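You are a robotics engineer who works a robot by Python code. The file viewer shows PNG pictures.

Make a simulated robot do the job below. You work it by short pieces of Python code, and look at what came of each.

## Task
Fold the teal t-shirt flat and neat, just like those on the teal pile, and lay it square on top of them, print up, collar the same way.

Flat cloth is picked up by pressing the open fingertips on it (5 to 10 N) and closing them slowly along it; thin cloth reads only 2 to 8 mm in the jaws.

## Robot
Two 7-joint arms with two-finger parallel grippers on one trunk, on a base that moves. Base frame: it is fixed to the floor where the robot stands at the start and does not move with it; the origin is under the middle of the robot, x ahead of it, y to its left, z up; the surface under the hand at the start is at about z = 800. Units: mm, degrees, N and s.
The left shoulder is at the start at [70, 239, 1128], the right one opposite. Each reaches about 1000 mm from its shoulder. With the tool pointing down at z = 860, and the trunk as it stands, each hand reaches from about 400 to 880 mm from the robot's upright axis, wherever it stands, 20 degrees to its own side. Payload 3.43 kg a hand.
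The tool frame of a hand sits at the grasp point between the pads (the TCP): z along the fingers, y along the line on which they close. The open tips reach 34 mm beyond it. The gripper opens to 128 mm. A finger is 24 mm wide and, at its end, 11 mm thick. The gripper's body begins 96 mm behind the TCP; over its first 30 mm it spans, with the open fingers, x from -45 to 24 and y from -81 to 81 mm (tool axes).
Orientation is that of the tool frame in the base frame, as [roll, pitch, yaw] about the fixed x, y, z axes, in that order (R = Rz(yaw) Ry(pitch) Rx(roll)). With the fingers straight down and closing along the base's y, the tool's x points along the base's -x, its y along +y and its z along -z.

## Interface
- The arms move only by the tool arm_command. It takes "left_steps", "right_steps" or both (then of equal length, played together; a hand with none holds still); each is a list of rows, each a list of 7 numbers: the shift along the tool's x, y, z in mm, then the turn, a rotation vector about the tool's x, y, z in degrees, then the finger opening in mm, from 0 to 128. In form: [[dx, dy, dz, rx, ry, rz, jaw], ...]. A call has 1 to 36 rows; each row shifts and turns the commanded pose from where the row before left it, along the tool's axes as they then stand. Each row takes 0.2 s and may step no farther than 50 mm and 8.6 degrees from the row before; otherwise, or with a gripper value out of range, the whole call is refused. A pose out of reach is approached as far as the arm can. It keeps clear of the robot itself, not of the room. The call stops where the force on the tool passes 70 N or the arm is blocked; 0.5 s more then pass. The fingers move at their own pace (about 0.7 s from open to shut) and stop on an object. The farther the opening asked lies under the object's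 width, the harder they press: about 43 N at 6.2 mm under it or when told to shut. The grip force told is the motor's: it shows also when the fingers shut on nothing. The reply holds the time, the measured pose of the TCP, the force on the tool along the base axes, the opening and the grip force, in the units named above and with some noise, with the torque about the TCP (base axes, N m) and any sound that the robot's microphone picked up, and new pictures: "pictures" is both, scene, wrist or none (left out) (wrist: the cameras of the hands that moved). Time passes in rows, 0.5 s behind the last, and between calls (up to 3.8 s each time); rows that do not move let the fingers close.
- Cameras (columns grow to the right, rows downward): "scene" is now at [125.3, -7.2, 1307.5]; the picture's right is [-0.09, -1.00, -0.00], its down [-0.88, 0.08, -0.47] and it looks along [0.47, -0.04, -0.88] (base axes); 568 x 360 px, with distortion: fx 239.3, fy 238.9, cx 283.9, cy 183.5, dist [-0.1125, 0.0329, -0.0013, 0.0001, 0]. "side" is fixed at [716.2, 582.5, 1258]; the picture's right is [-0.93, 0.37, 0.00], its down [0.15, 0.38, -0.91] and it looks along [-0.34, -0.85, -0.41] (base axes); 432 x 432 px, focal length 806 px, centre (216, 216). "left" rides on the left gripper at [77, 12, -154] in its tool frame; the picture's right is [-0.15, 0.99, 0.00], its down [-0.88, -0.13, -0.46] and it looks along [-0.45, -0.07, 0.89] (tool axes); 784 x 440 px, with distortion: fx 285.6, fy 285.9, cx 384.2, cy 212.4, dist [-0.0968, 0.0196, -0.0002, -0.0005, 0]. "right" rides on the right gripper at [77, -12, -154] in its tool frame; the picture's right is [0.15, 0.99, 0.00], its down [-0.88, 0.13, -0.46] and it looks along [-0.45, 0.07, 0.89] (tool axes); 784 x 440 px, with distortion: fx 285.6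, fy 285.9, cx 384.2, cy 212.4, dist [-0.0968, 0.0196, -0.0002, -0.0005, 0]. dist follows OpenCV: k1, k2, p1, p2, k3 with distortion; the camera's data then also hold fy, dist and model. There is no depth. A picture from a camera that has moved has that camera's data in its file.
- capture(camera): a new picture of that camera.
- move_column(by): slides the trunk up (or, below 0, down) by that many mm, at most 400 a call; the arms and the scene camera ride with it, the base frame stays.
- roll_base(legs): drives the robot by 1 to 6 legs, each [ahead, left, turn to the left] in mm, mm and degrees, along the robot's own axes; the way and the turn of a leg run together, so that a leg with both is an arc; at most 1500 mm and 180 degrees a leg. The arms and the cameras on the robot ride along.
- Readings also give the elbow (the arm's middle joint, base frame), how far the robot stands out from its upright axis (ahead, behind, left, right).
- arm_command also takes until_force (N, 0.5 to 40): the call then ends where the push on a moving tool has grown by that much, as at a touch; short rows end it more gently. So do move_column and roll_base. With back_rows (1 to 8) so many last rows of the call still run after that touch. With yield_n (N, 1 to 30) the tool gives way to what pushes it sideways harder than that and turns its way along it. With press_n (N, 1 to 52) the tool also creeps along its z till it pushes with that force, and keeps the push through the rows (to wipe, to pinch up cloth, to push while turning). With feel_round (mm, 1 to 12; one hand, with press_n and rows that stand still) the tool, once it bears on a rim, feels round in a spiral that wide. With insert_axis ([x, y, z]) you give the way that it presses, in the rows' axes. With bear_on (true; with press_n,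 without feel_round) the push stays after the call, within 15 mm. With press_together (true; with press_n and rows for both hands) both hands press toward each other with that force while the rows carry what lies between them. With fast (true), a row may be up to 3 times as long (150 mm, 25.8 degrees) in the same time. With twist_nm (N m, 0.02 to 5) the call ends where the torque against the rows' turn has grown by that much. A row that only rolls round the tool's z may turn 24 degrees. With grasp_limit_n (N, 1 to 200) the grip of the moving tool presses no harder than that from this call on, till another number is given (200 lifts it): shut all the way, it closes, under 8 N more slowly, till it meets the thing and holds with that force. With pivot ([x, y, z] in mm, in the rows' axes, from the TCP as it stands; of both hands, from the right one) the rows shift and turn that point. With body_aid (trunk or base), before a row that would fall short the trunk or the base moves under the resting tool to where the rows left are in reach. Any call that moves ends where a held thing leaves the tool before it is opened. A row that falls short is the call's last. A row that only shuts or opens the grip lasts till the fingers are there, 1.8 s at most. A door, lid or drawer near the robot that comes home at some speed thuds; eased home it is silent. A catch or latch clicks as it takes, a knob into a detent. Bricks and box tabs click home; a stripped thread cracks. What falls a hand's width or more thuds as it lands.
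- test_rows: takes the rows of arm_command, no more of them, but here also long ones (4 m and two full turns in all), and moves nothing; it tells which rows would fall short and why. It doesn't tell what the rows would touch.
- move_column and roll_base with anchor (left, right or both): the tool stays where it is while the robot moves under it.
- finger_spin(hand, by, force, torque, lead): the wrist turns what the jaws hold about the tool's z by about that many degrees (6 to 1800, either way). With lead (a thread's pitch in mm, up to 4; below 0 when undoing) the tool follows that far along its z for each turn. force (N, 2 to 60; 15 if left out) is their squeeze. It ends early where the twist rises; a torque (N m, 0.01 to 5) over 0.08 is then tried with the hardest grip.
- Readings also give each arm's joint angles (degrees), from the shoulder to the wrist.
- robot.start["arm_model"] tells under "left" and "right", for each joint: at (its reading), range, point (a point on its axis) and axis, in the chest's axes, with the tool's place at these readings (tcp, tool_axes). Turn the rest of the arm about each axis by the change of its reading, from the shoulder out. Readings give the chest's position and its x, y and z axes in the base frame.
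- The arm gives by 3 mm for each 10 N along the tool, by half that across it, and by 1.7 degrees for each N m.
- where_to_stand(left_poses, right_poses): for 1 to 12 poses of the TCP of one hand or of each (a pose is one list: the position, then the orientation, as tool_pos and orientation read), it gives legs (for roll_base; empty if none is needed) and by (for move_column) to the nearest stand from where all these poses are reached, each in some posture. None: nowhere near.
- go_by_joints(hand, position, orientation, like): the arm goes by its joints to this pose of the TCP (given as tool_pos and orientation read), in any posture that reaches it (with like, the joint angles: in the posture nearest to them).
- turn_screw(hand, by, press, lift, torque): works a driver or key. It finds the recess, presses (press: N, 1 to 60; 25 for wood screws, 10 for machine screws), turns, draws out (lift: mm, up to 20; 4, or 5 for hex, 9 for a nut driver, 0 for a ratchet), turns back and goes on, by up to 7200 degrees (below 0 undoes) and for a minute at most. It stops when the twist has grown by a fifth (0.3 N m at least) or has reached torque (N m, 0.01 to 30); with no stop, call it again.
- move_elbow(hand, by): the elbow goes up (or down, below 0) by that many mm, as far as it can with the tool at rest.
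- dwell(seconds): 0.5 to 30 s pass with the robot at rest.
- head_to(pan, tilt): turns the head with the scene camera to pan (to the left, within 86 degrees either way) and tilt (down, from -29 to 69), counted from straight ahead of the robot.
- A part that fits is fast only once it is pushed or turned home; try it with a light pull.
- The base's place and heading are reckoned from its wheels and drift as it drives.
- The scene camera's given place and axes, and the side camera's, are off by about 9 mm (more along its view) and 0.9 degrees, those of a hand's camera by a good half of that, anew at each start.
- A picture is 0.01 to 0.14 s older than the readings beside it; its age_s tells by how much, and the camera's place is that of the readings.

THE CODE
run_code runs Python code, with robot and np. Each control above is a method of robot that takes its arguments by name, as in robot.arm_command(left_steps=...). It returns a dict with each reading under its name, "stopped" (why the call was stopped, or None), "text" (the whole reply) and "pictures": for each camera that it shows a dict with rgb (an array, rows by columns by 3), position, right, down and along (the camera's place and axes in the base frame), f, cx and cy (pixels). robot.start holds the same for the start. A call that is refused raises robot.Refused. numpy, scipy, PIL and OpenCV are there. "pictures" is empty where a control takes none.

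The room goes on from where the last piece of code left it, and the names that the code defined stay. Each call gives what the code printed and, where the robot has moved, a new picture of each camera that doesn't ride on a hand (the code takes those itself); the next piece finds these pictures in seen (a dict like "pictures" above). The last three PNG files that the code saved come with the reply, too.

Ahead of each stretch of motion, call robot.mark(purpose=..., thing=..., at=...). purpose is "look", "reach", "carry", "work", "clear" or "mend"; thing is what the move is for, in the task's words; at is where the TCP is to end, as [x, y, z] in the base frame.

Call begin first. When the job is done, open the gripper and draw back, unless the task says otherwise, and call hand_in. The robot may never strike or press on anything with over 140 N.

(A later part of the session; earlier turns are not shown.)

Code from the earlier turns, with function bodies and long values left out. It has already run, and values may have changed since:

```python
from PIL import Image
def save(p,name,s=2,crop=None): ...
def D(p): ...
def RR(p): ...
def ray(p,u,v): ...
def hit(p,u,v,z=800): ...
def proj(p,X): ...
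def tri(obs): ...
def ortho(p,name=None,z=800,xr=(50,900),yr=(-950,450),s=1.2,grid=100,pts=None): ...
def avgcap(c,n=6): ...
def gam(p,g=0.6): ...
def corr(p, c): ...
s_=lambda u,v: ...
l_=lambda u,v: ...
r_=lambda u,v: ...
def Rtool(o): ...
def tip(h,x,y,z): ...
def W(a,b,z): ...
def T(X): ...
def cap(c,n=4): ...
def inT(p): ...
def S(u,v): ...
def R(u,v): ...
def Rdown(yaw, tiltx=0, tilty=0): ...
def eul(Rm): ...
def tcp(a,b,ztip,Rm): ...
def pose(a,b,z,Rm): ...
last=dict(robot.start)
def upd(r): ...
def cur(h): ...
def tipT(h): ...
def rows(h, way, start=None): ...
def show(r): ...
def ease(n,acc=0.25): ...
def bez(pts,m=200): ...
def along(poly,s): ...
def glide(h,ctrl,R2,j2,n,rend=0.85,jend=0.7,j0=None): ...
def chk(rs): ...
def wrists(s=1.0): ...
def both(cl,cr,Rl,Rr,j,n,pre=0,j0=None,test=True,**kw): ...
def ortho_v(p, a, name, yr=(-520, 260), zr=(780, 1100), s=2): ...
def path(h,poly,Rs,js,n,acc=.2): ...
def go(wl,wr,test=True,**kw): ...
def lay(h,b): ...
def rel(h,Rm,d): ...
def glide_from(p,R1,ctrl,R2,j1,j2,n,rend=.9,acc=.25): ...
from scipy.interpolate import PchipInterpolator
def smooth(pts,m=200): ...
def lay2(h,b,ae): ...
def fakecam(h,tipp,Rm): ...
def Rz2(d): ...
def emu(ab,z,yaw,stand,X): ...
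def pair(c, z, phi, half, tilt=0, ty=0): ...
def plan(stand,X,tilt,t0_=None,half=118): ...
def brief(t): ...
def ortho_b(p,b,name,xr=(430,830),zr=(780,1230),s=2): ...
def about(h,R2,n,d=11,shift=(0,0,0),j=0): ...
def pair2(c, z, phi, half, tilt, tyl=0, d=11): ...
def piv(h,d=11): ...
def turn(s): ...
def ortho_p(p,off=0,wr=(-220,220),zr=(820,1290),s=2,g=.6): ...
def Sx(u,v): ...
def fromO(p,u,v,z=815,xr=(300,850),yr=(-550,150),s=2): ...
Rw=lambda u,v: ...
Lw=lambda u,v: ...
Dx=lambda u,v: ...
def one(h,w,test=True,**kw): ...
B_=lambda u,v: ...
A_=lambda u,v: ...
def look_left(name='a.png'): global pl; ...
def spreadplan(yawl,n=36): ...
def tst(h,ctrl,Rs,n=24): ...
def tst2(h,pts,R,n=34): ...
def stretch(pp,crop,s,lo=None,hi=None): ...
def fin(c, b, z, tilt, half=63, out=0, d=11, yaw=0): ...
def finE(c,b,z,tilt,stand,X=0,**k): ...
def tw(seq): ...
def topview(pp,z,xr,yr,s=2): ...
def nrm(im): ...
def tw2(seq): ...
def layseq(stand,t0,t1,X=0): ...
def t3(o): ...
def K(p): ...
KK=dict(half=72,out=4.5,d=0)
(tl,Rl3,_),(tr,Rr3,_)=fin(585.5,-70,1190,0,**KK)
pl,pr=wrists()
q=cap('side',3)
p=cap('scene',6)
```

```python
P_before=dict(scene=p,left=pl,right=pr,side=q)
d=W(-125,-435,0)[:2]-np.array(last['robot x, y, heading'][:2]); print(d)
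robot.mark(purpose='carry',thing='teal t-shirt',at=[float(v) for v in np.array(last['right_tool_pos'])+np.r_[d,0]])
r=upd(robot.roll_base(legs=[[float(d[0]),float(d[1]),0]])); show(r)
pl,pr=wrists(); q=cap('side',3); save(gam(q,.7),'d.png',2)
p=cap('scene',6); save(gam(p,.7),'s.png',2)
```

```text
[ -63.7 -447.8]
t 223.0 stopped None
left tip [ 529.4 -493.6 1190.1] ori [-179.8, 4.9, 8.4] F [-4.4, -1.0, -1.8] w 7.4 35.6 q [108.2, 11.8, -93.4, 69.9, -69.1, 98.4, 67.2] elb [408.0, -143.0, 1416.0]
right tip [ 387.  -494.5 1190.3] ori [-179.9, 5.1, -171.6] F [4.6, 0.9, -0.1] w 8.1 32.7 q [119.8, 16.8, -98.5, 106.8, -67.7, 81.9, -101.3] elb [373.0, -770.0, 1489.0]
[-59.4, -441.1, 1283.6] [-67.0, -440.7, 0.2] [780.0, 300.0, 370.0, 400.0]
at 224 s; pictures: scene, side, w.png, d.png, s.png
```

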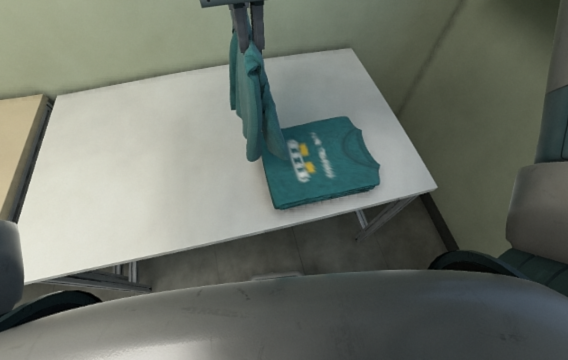

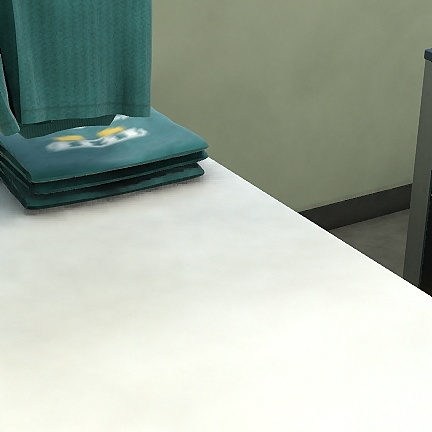

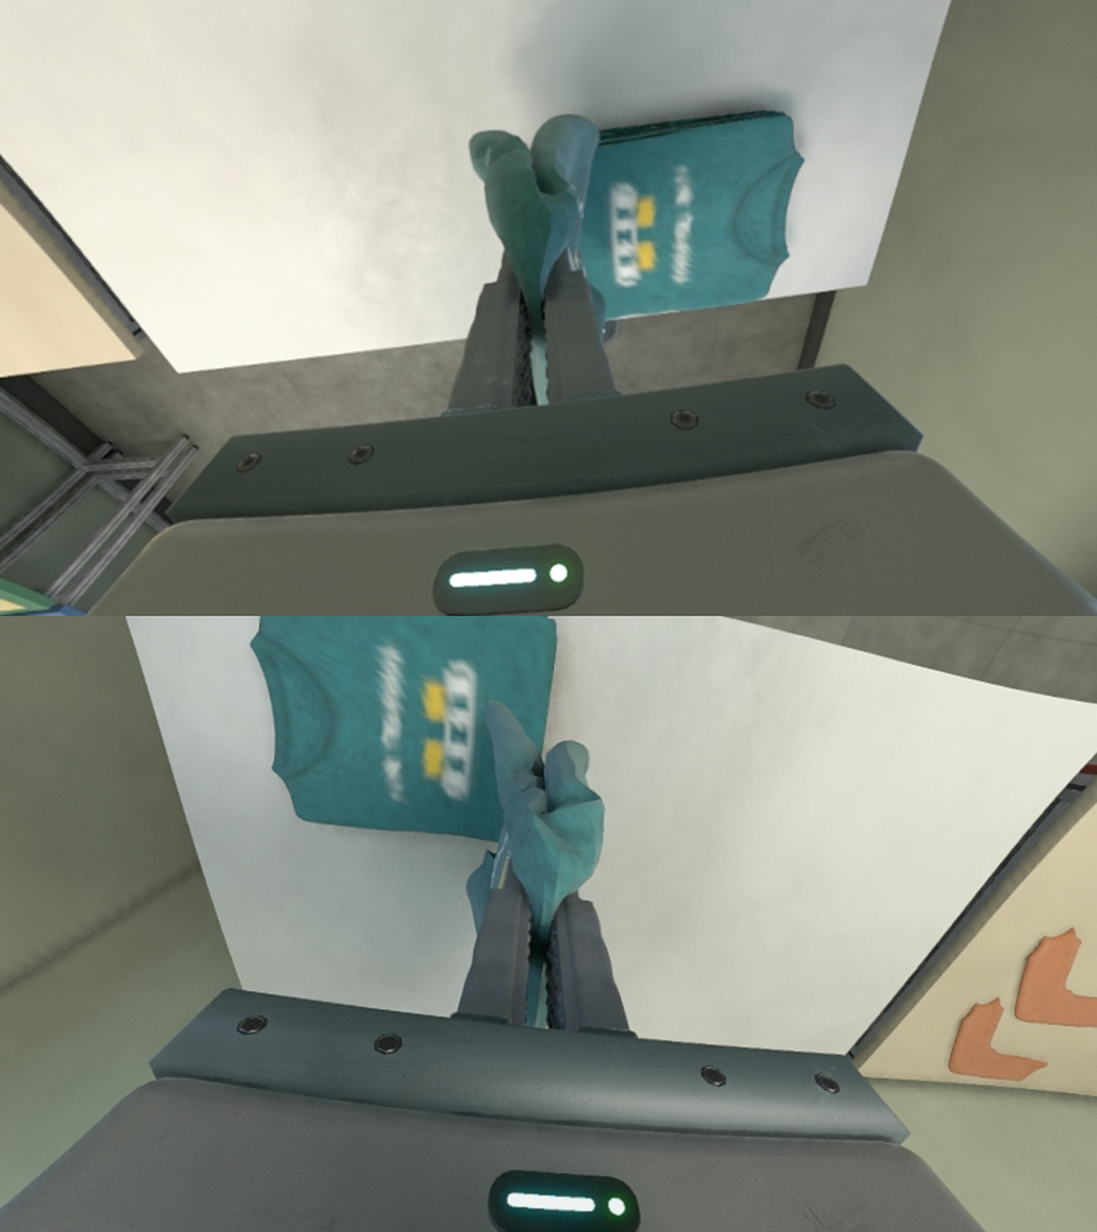

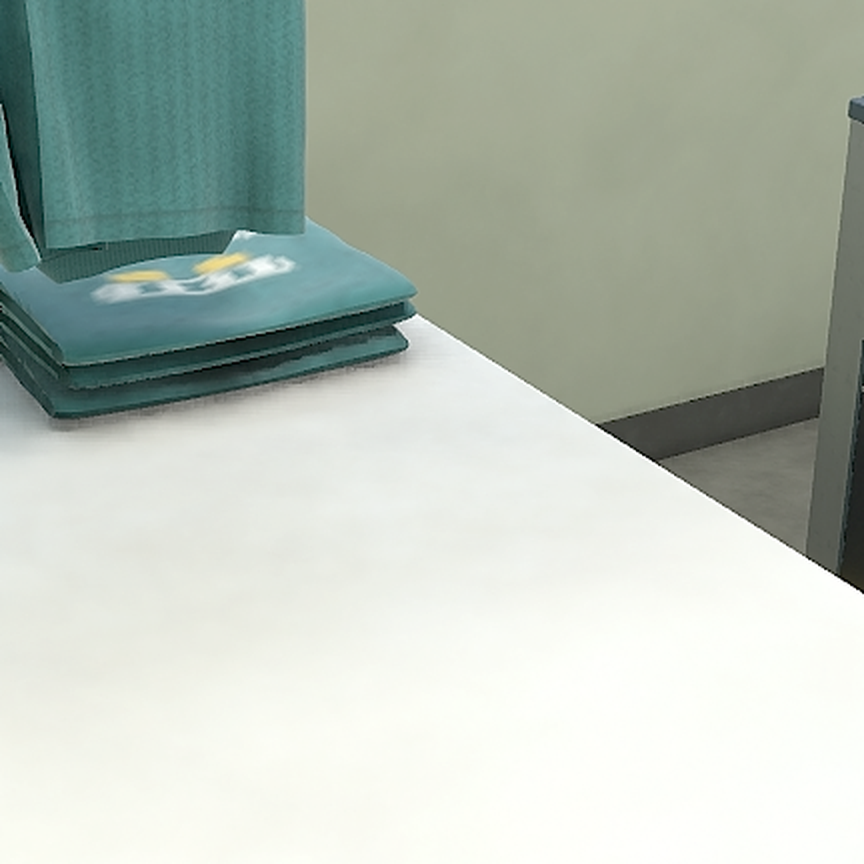

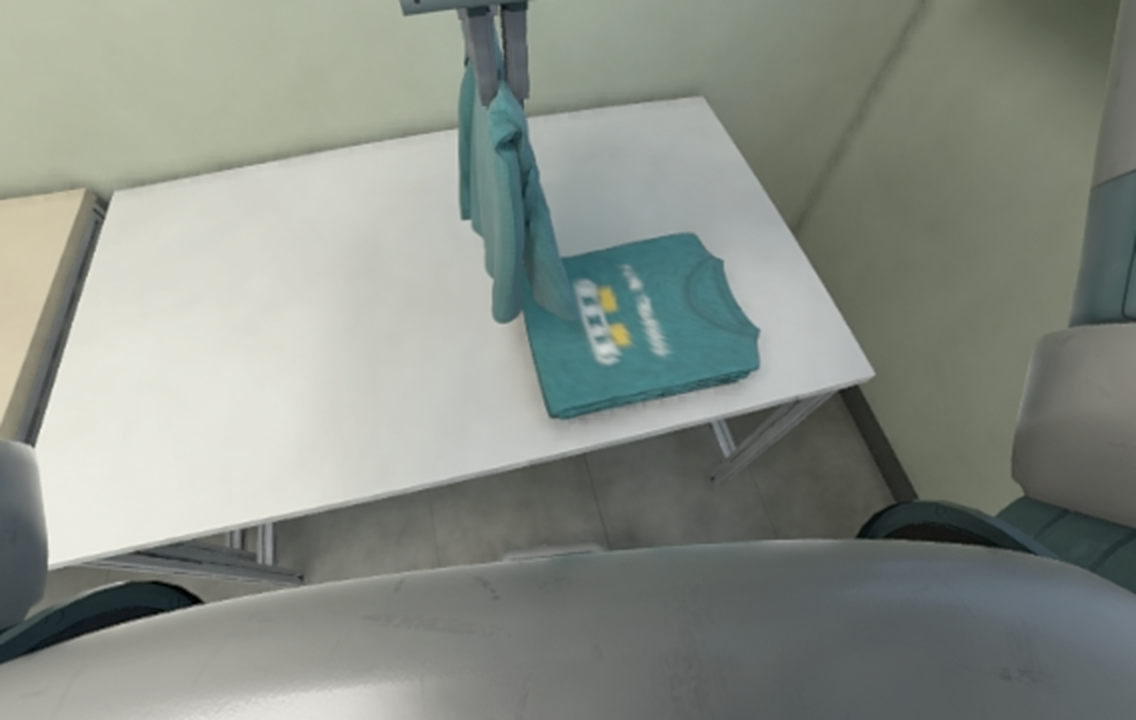

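```python
P_stand=dict(scene=p,left=pl,right=pr,side=q)
ims=[ortho(inT(gam(c,.75)),None,z=853,xr=(180,580),yr=(-900,-440),s=1.25,grid=50) for c in (p,pl,pr,P_before['scene'])]
Image.fromarray(np.vstack([np.hstack(ims[:2]),np.hstack(ims[2:])])).save('o.png')
print('collar tip far',t3([(p,722/2,261/2),(pl,803/1.4,159/1.4),(pr,272/1.4,(769-616)/1.4)]))
print('collar tip near',t3([(p,760/2,330/2),(pl,789/1.4,257/1.4),(pr,250/1.4,(641-616)/1.4)]))
print('shoulder far',t3([(p,694/2,234/2),(pl,791/1.4,117/1.4),(pr,298/1.4,(819-616)/1.4)]))
print('shoulder near',t3([(p,758/2,368/2),(pl,767/1.4,297/1.4)]))
print('fold near',t3([(p,551/2,414/2),(pr,556/1.4,(622-616)/1.4)]))
for uv in [(114,191),(703,97),(874,375)]: print('table corner',T(hit(p,uv[0]/2,uv[1]/2,801)))
```

```text
collar tip far (array([ 455.8, -847.5,  839. ]), [2.8, 3.7, 1.1])
collar tip near (array([ 307.1, -849.8,  842.9]), [3.6, 2.7, 1.1])
shoulder far (array([ 516.1, -814.3,  851.5]), [3.5, 3.7, 2.2])
shoulder near (array([ 243.6, -818.6,  849.2]), [0.4, 0.4])
fold near (array([ 246.8, -499.1,  842.9]), [0.4, 0.4])
table corner [973.6 303.2 801. ]
table corner [  973.4 -1037.2   801. ]
table corner [  203.5 -1038.    801. ]
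at 224 s; pictures: o.png
```

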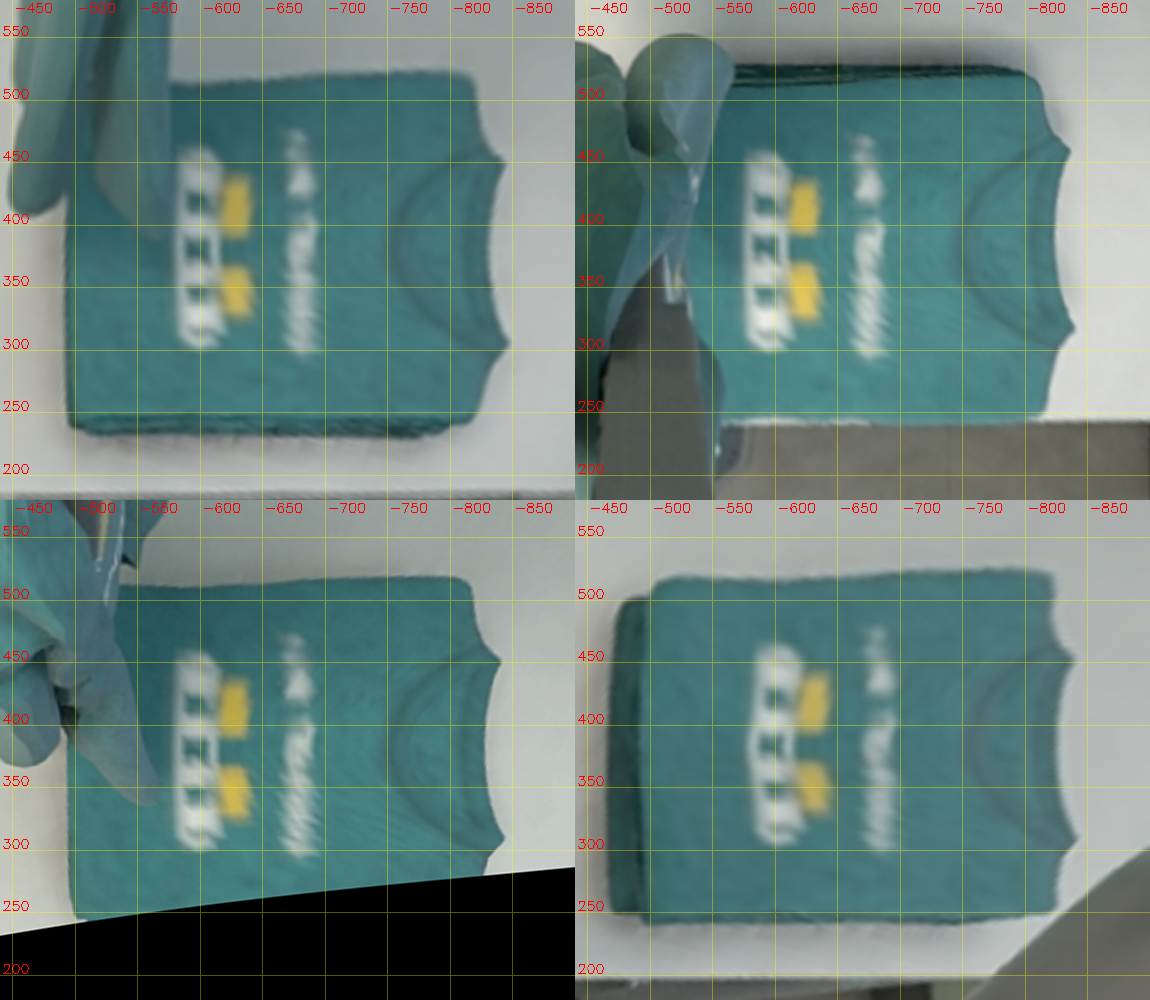

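```python
KK=dict(half=71.5,out=4.5,d=0)
def pairpath(keys,n,acc=.2):
    # keys: rows of (a,b,z,tilt) for the middle between the fingertips
    keys=np.array(keys,float); dd=np.r_[0,np.cumsum(np.linalg.norm(np.diff(keys*[1,1,1,2],axis=0),axis=1))]
    v=PchipInterpolator(dd,keys)(ease(n,acc)*dd[-1])
    s=[fin(a_,b_,z_,t_,**KK) for a_,b_,z_,t_ in v]
    return [x[0] for x in s],[x[1] for x in s]
def mid(): return (tipT('left')+tipT('right'))/2
m=mid()
wl,wr=pairpath([(m[0],m[1],m[2],0),(420,-680,1192,20),(392,-840,1185,36),(390,-885,1160,40)],16,acc=.3)
wl2,wr2=pairpath([(390,-885,1160,40),(390,-872,1118,41),(389,-825,1082,43),(387,-738,1014,47),(385,-650,943,52),(384,-569,879,55)],18)
print(robot.test_rows(left_steps=rows('left',wl+wl2),right_steps=rows('right',wr+wr2))['text'])
robot.mark(purpose='carry',thing='teal t-shirt',at=[float(v) for v in tcp(*wr[-1][0],wr[-1][1])])
r=go(wl,wr)
def clear():
    out={}
    for h in ('left','right'):
        p_,Rm=cur(h); out[h]=(np.array(last[h+'_elbow'],float),p_-236*Rm[:,2],p_-96*Rm[:,2])
    def seg(a,b): return a+np.linspace(0,1,30)[:,None]*(b-a)
    pts={h:np.vstack([seg(o[0],o[1]),seg(o[1],o[2])]) for h,o in out.items()}
    dmat=np.linalg.norm(pts['left'][:,None]-pts['right'][None],axis=2); return dmat[:30].min().round(),dmat[:,:30].min().round()
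print('forearm axis clearance',clear())
pl,pr=wrists(); q=cap('side',3); save(gam(q,.7),'d.png',2)
p=cap('scene',6); save(gam(p,.7),'s.png',2)
```

```text
every row is in reach
(16, np.float64(35.1), np.float64(3.8)) (16, np.float64(35.1), np.float64(3.8))
t 229.0 stopped None
left tip [ 460.8 -885.6 1159.2] ori [140.3, 3.6, 5.5] F [-0.2, -0.3, -3.2] w 7.4 35.5 q [95.2, -15.6, -82.7, 50.1, -73.3, 61.1, 69.2] elb [406.0, -345.0, 1325.0]
right tip [ 319.6 -885.  1159.1] ori [-140.3, 3.7, -168.8] F [0.7, 0.4, -1.1] w 8.1 32.6 q [130.1, 44.1, -125.6, 129.6, -91.8, 103.5, -114.9] elb [269.0, -957.0, 1479.0]
[-59.7, -442.9, 1283.8] [-66.9, -440.7, 0.2] [740.0, 300.0, 310.0, 600.0]
forearm axis clearance (np.float64(171.0), np.float64(171.0))
at 230 s; pictures: scene, side, w.png, d.png, s.png
```

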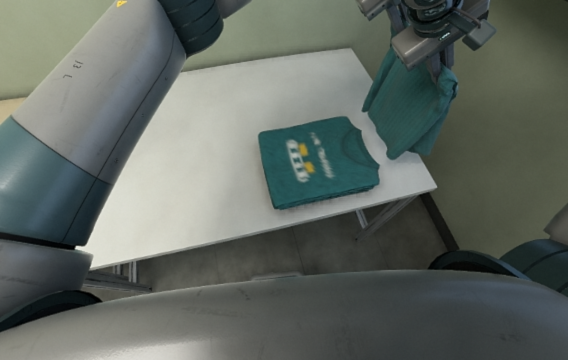

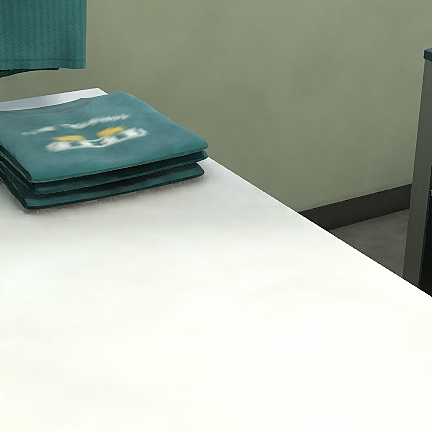

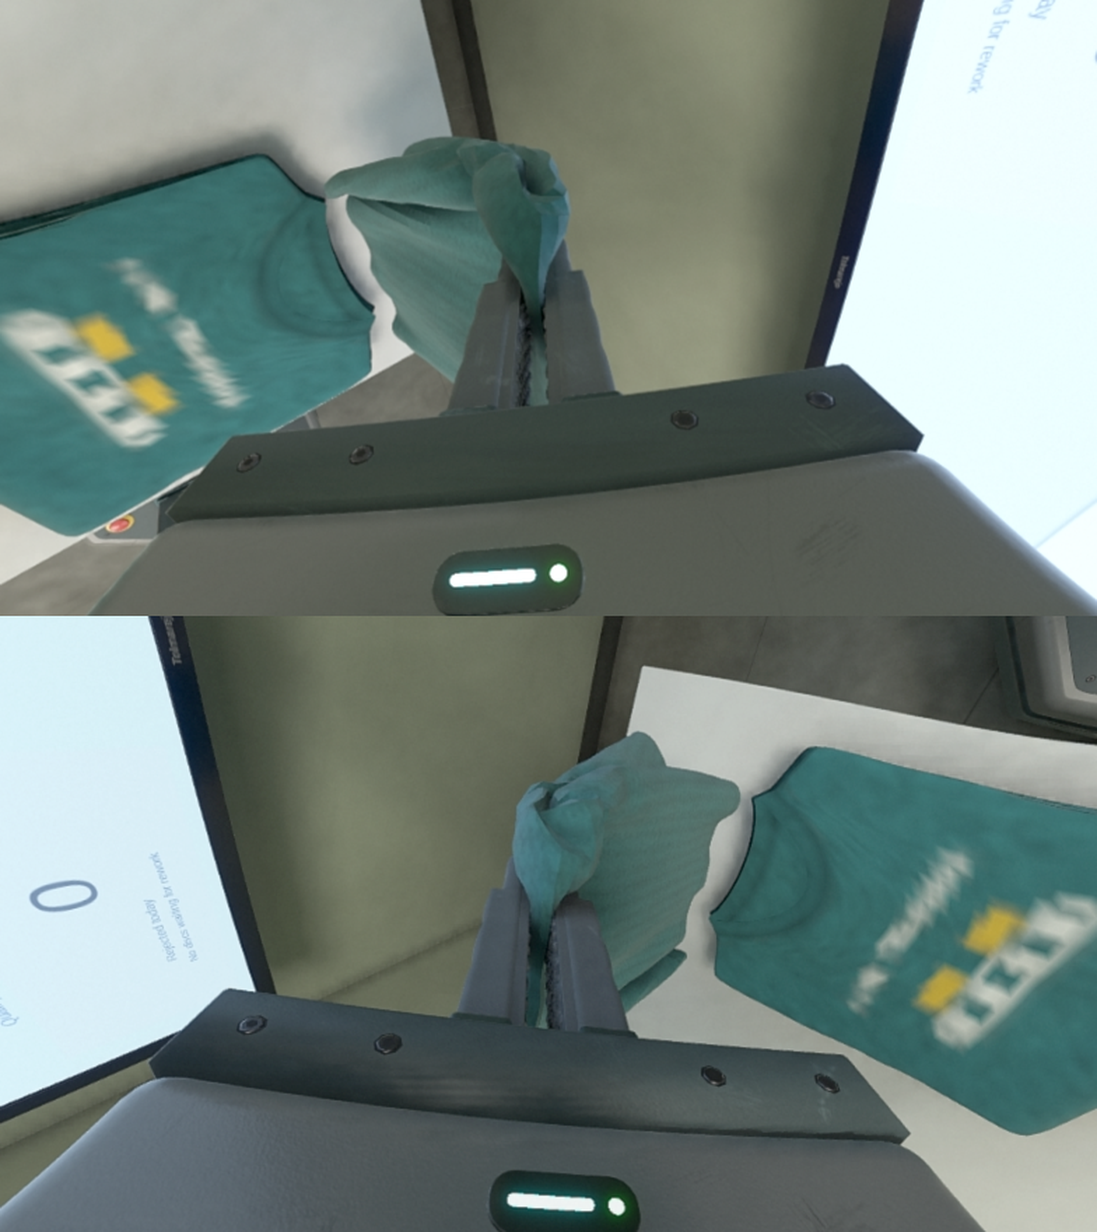

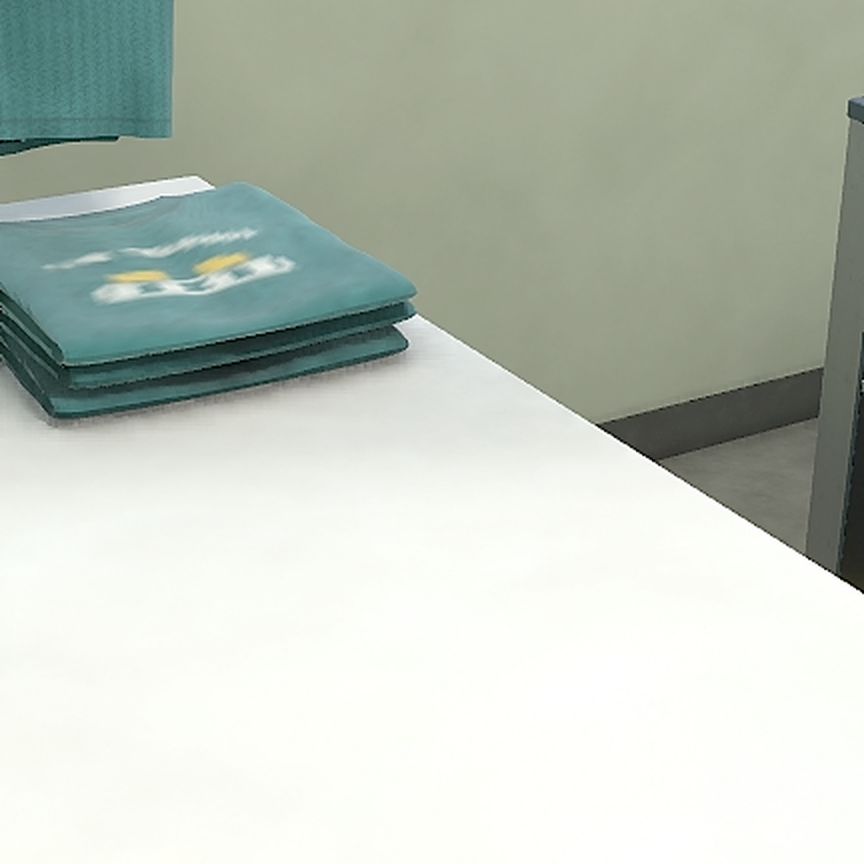

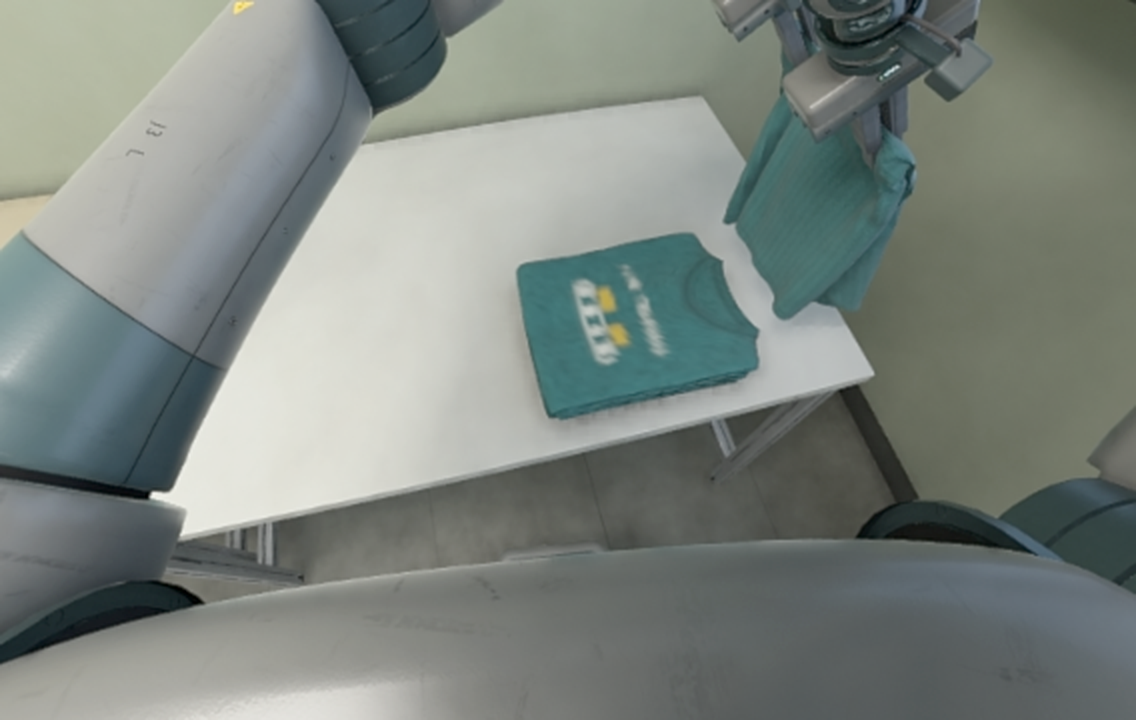

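```python
print('near hem',t3([(p,781/2,318/2),(pr,739/1.4,(790-616)/1.4),(q,168/2,137/2)]))
print('far hem',t3([(p,727/2,223/2),(pl,326/1.4,190/1.4),(pr,685/1.4,(955-616)/1.4)]))
print('near shoulder',t3([(p,855/2,310/2),(pr,640/1.4,(733-616)/1.4)]))
save(gam(pl,.6),'z1.png',4,crop=(210,70,450,300)); save(gam(pr,.6),'z2.png',4,crop=(330,60,570,300)); save(gam(p,.6),'s.png',7,crop=(340,20,480,180))
```

```text
near hem (array([ 296.8, -865.6,  890.7]), [0.8, 2.0, 2.1])
far hem (array([ 478.1, -847.5,  906.7]), [2.6, 4.2, 3.1])
near shoulder (array([ 266.8, -962.2,  923.5]), [1.1, 1.1])
at 230 s; pictures: z1.png, z2.png, s.png
```

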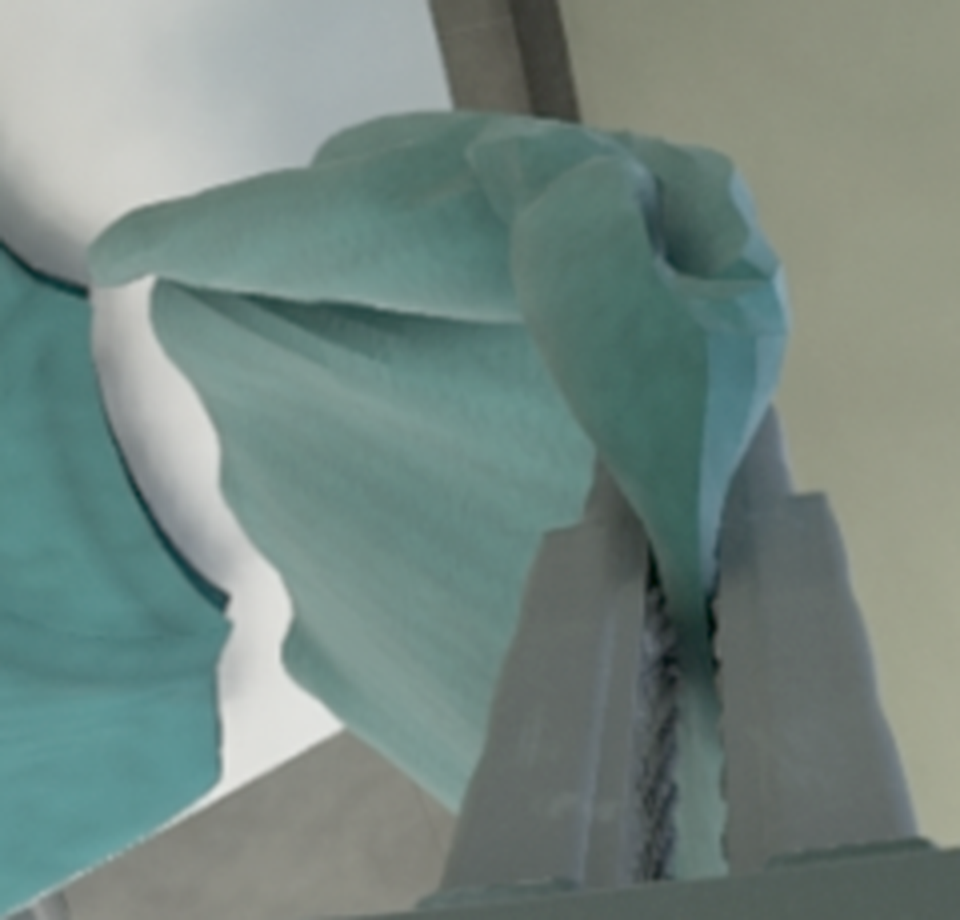

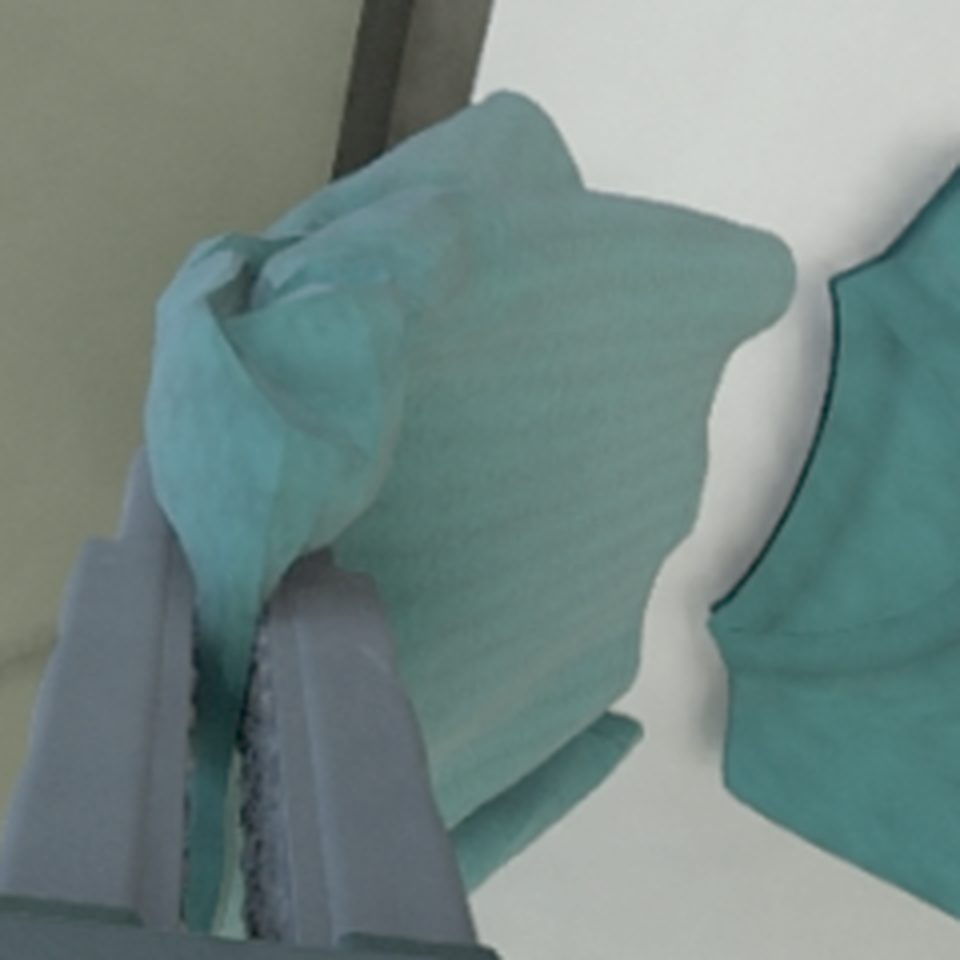

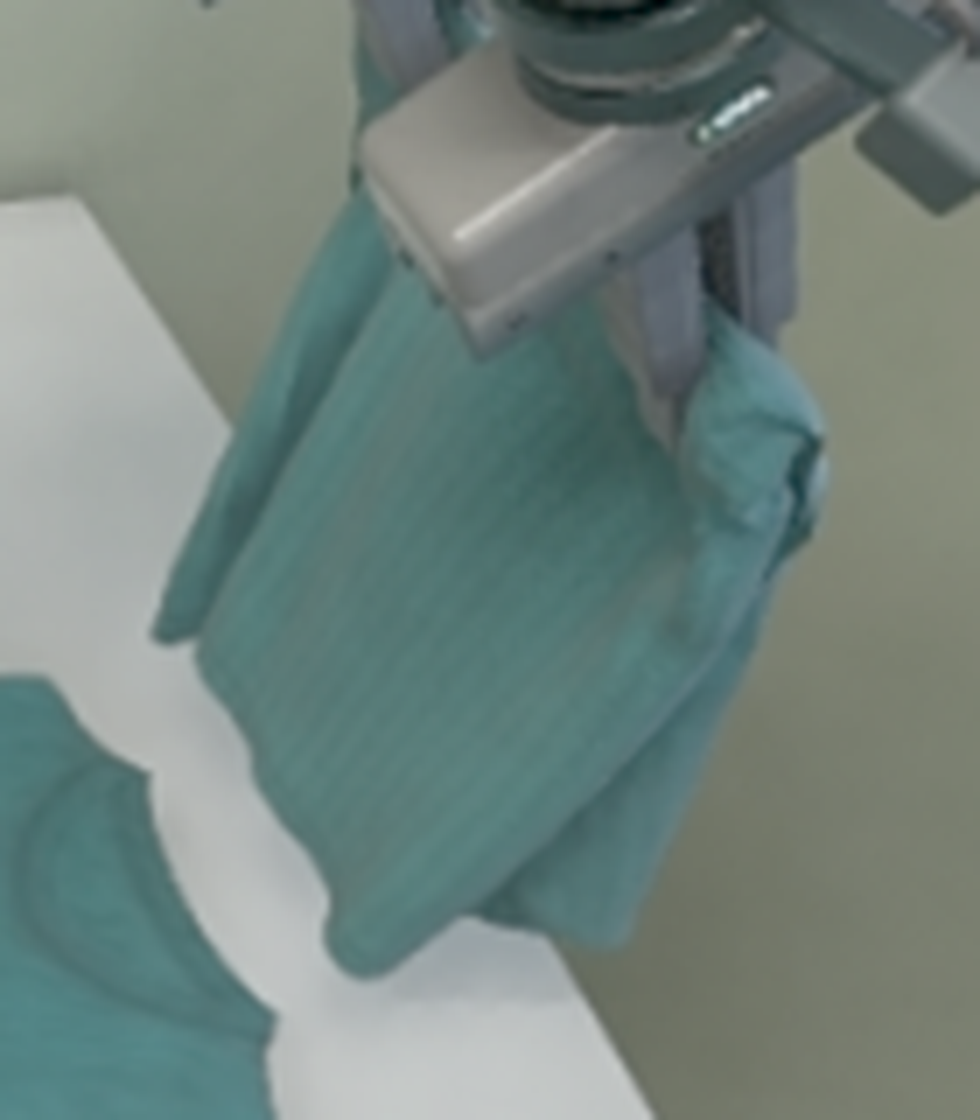

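```python
KK=dict(half=72,out=4.5,d=0)
m=mid()
wl,wr=pairpath([(m[0],m[1],m[2],40),(403,-906,1127,41),(413,-905,1093,42),(412,-868,1066,43),(401,-805,1034,45),(389,-725,986,48),(384,-648,934,52),(383,-580,886,55)],24,acc=.15)
robot.mark(purpose='carry',thing='teal t-shirt',at=[float(v) for v in tcp(*wr[-1][0],wr[-1][1])])
r=go(wl,wr)
print('forearm axis clearance',clear())
pl,pr=wrists(); q=cap('side',3); save(gam(q,.7),'d.png',2)
p=cap('scene',6); ortho(inT(gam(p,.7)),'o.png',z=872,xr=(180,600),yr=(-940,-400),s=2,grid=50)
```

```text
(24, np.float64(26.5), np.float64(1.0)) (24, np.float64(26.5), np.float64(1.0))
t 234.9 stopped None
left tip [ 455.9 -580.8  883.9] ori [124.8, 2.7, 4.2] F [-1.3, -1.9, -2.9] w 7.4 34.9 q [61.6, 30.5, -85.2, 92.8, -77.8, 34.8, 46.3] elb [343.0, -9.0, 1104.0]
right tip [ 311.8 -580.8  885.6] ori [-124.5, 2.5, -168.2] F [2.1, 0.3, -0.9] w 8.1 33.0 q [89.3, -12.5, -130.5, 99.7, -88.6, 105.2, -76.9] elb [418.0, -560.0, 1259.0]
[-59.9, -438.6, 1284.4] [-66.9, -440.7, 0.2] [690.0, 300.0, 500.0, 310.0]
forearm axis clearance (np.float64(170.0), np.float64(170.0))
at 235 s; pictures: scene, side, w.png, d.png, o.png
```

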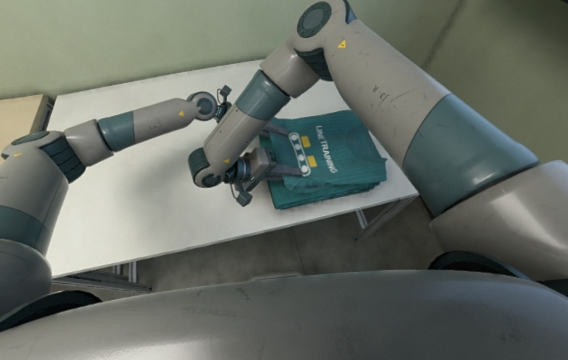

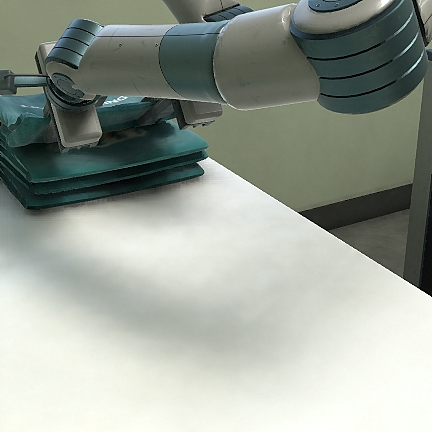

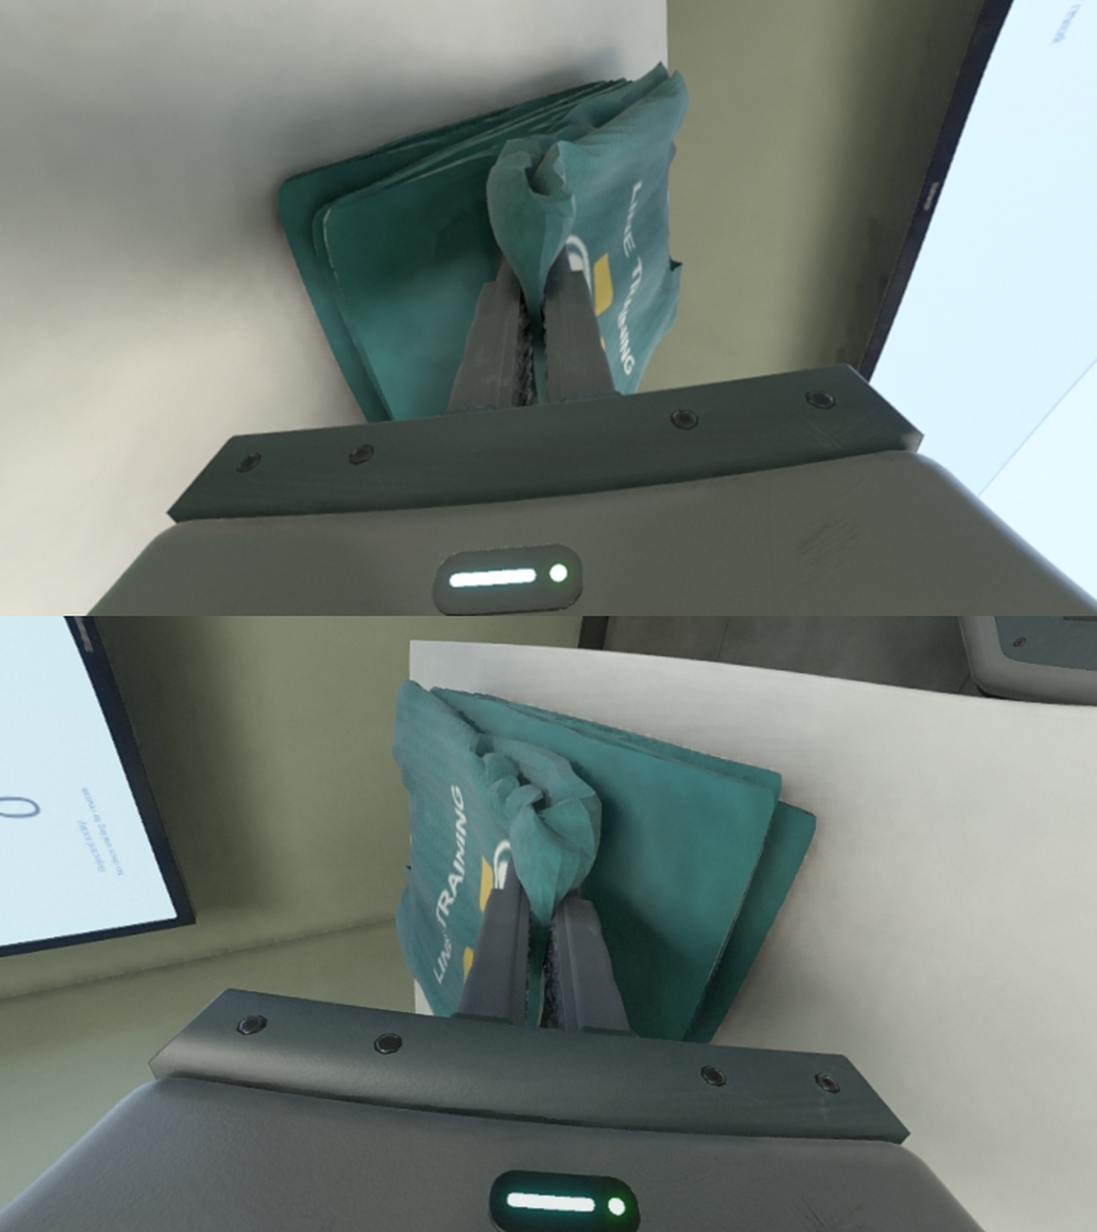

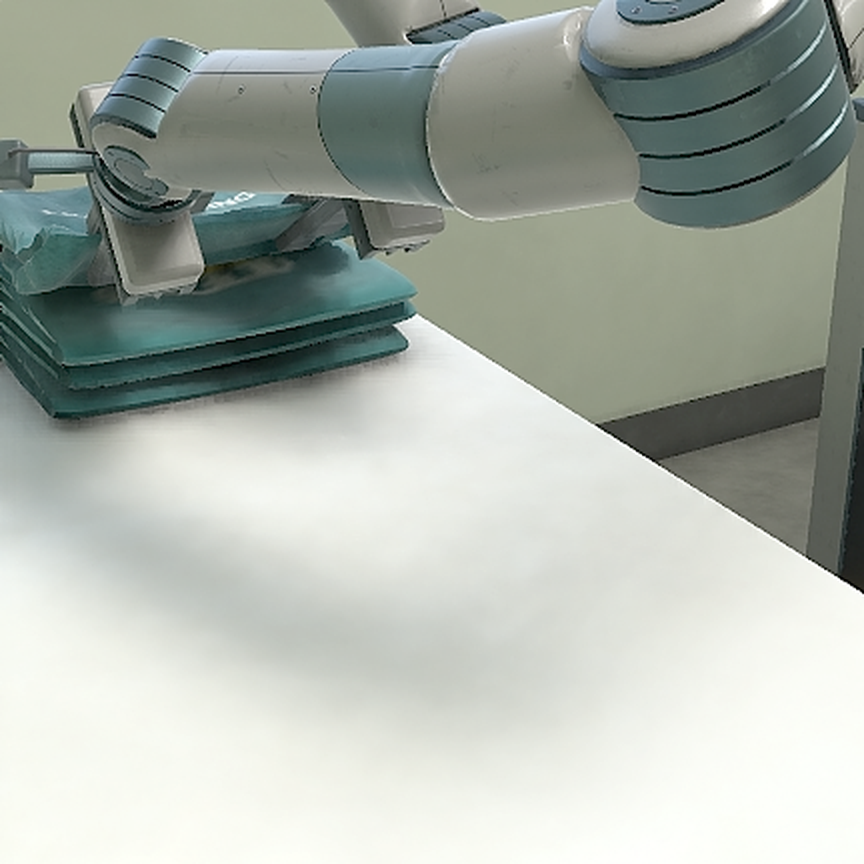

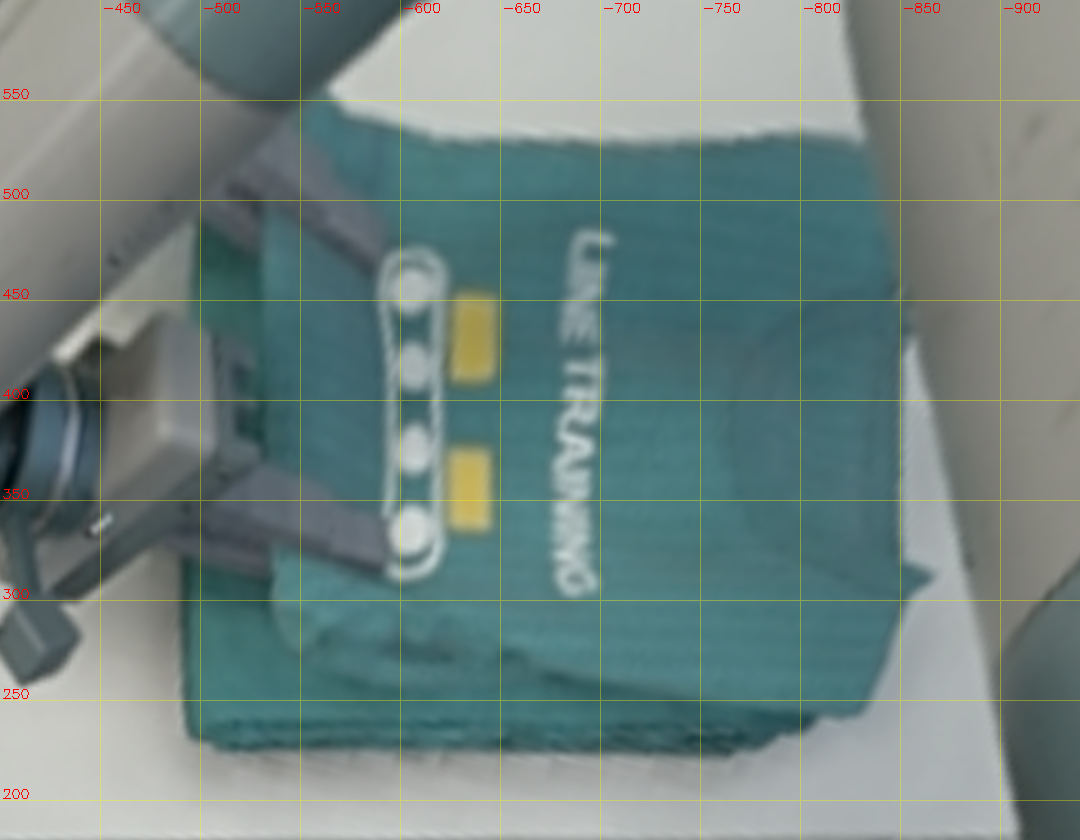

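```python
print('collar tip near',t3([(p,386,159),(pl,682/1.4,263/1.4)]))
m=mid()
wl,wr=pairpath([(m[0],m[1],m[2],55),(380,-566,879,55)],3)
robot.mark(purpose='carry',thing='teal t-shirt',at=[float(v) for v in tcp(*wr[-1][0],wr[-1][1])])
r=go(wl,wr)
up=np.array([0,-np.cos(np.radians(55)),np.sin(np.radians(55))])
def wj(c,t_,j,half=72): 
    s=fin(c[0],c[1],c[2],t_,half=half,out=4.5,d=0); return (s[0][0],s[0][1],j),(s[1][0],s[1][1],j)
c0=np.array([380,-566,879.])
seq=[wj(c0+up*5,55,18),wj(c0+up*11,55,30),wj(c0+up*11,55,30)]
for db,dz,t_ in [(8,0,55),(22,1,54),(40,2,53),(58,3,51),(76,5,49),(94,9,47),(110,18,44),(122,36,40),(128,60,35)]:
    seq.append(wj(c0+up*11+[0,db,dz],t_,30))
print(robot.test_rows(left_steps=rows('left',[s[0] for s in seq]),right_steps=rows('right',[s[1] for s in seq]))['text'])
p=cap('scene',6); ortho(inT(gam(p,.7)),'o.png',z=876,xr=(180,600),yr=(-940,-400),s=2,grid=50)
```

```text
collar tip near (array([ 309.7, -862.9,  871.7]), [1.0, 1.0])
(3, np.float64(6.8), np.float64(0.3)) (3, np.float64(6.8), np.float64(0.4))
t 236.0 stopped None
left tip [ 452.4 -565.5  878.4] ori [124.8, 2.3, 4.6] F [-1.2, -2.2, -3.0] w 7.4 35.0 q [60.8, 32.5, -85.3, 94.3, -78.3, 34.1, 45.9] elb [334.0, 3.9, 1102.0]
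right tip [ 308.7 -565.7  878.2] ori [-124.6, 2.6, -168.1] F [2.2, 0.0, -0.7] w 8.1 31.9 q [88.1, -14.3, -130.4, 97.6, -88.3, 105.5, -76.8] elb [413.0, -547.0, 1250.0]
[-60.0, -438.6, 1284.4] [-66.9, -440.7, 0.2] [690.0, 300.0, 520.0, 310.0]
every row is in reach
at 236 s; pictures: scene, side, o.png
```

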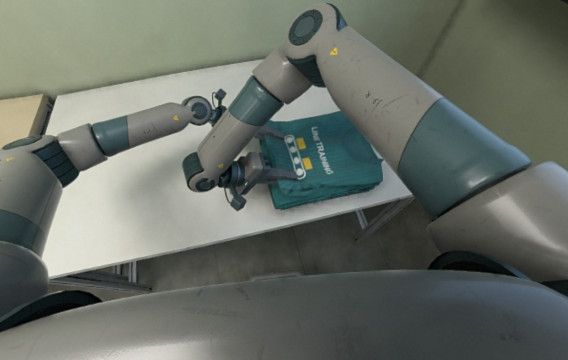

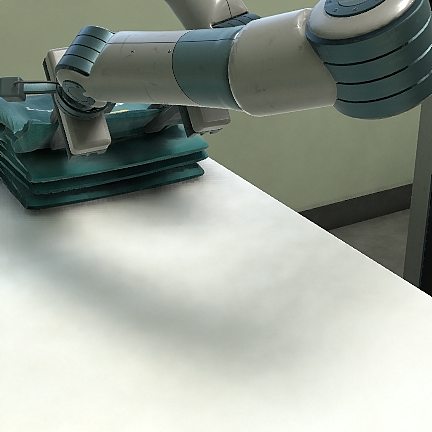

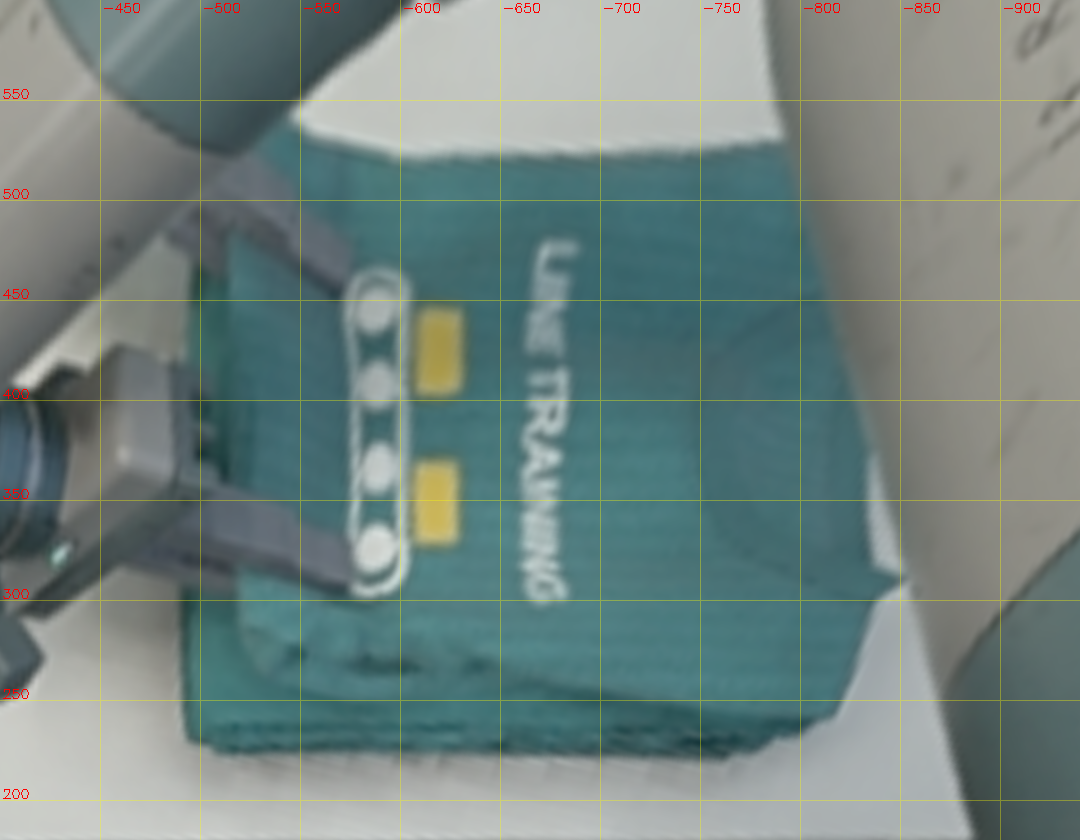

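```python
robot.mark(purpose='clear',thing='teal t-shirt',at=[float(v) for v in tcp(*seq[-1][1][0],seq[-1][1][1])])
r=go([s[0] for s in seq],[s[1] for s in seq])
print('forearm axis clearance',clear())
pl,pr=wrists(); q=cap('side',3); save(gam(q,.7),'d.png',2)
p=cap('scene',6); ortho(inT(gam(p,.7)),'o.png',z=876,xr=(180,600),yr=(-940,-400),s=2,grid=50)
```

```text
(12, np.float64(26.1), np.float64(5.0)) (12, np.float64(26.1), np.float64(5.0))
t 239.7 stopped None
left tip [ 453.  -445.5  948.3] ori [144.8, 3.6, 5.7] F [2.7, 0.2, -2.5] w 30.4 0.0 q [78.1, 42.3, -91.0, 106.6, -83.5, 52.5, 64.6] elb [333.0, 66.0, 1213.0]
right tip [ 306.2 -446.3  948. ] ori [-145.3, 3.5, -169.3] F [-2.2, -0.1, -0.4] w 30.1 0.1 q [95.1, -13.6, -112.2, 100.9, -85.0, 100.6, -76.3] elb [414.0, -547.0, 1308.0]
[-60.0, -437.9, 1283.5] [-66.9, -440.7, 0.2] [680.0, 300.0, 580.0, 310.0]
forearm axis clearance (np.float64(173.0), np.float64(173.0))
at 240 s; pictures: scene, side, w.png, d.png, o.png
```

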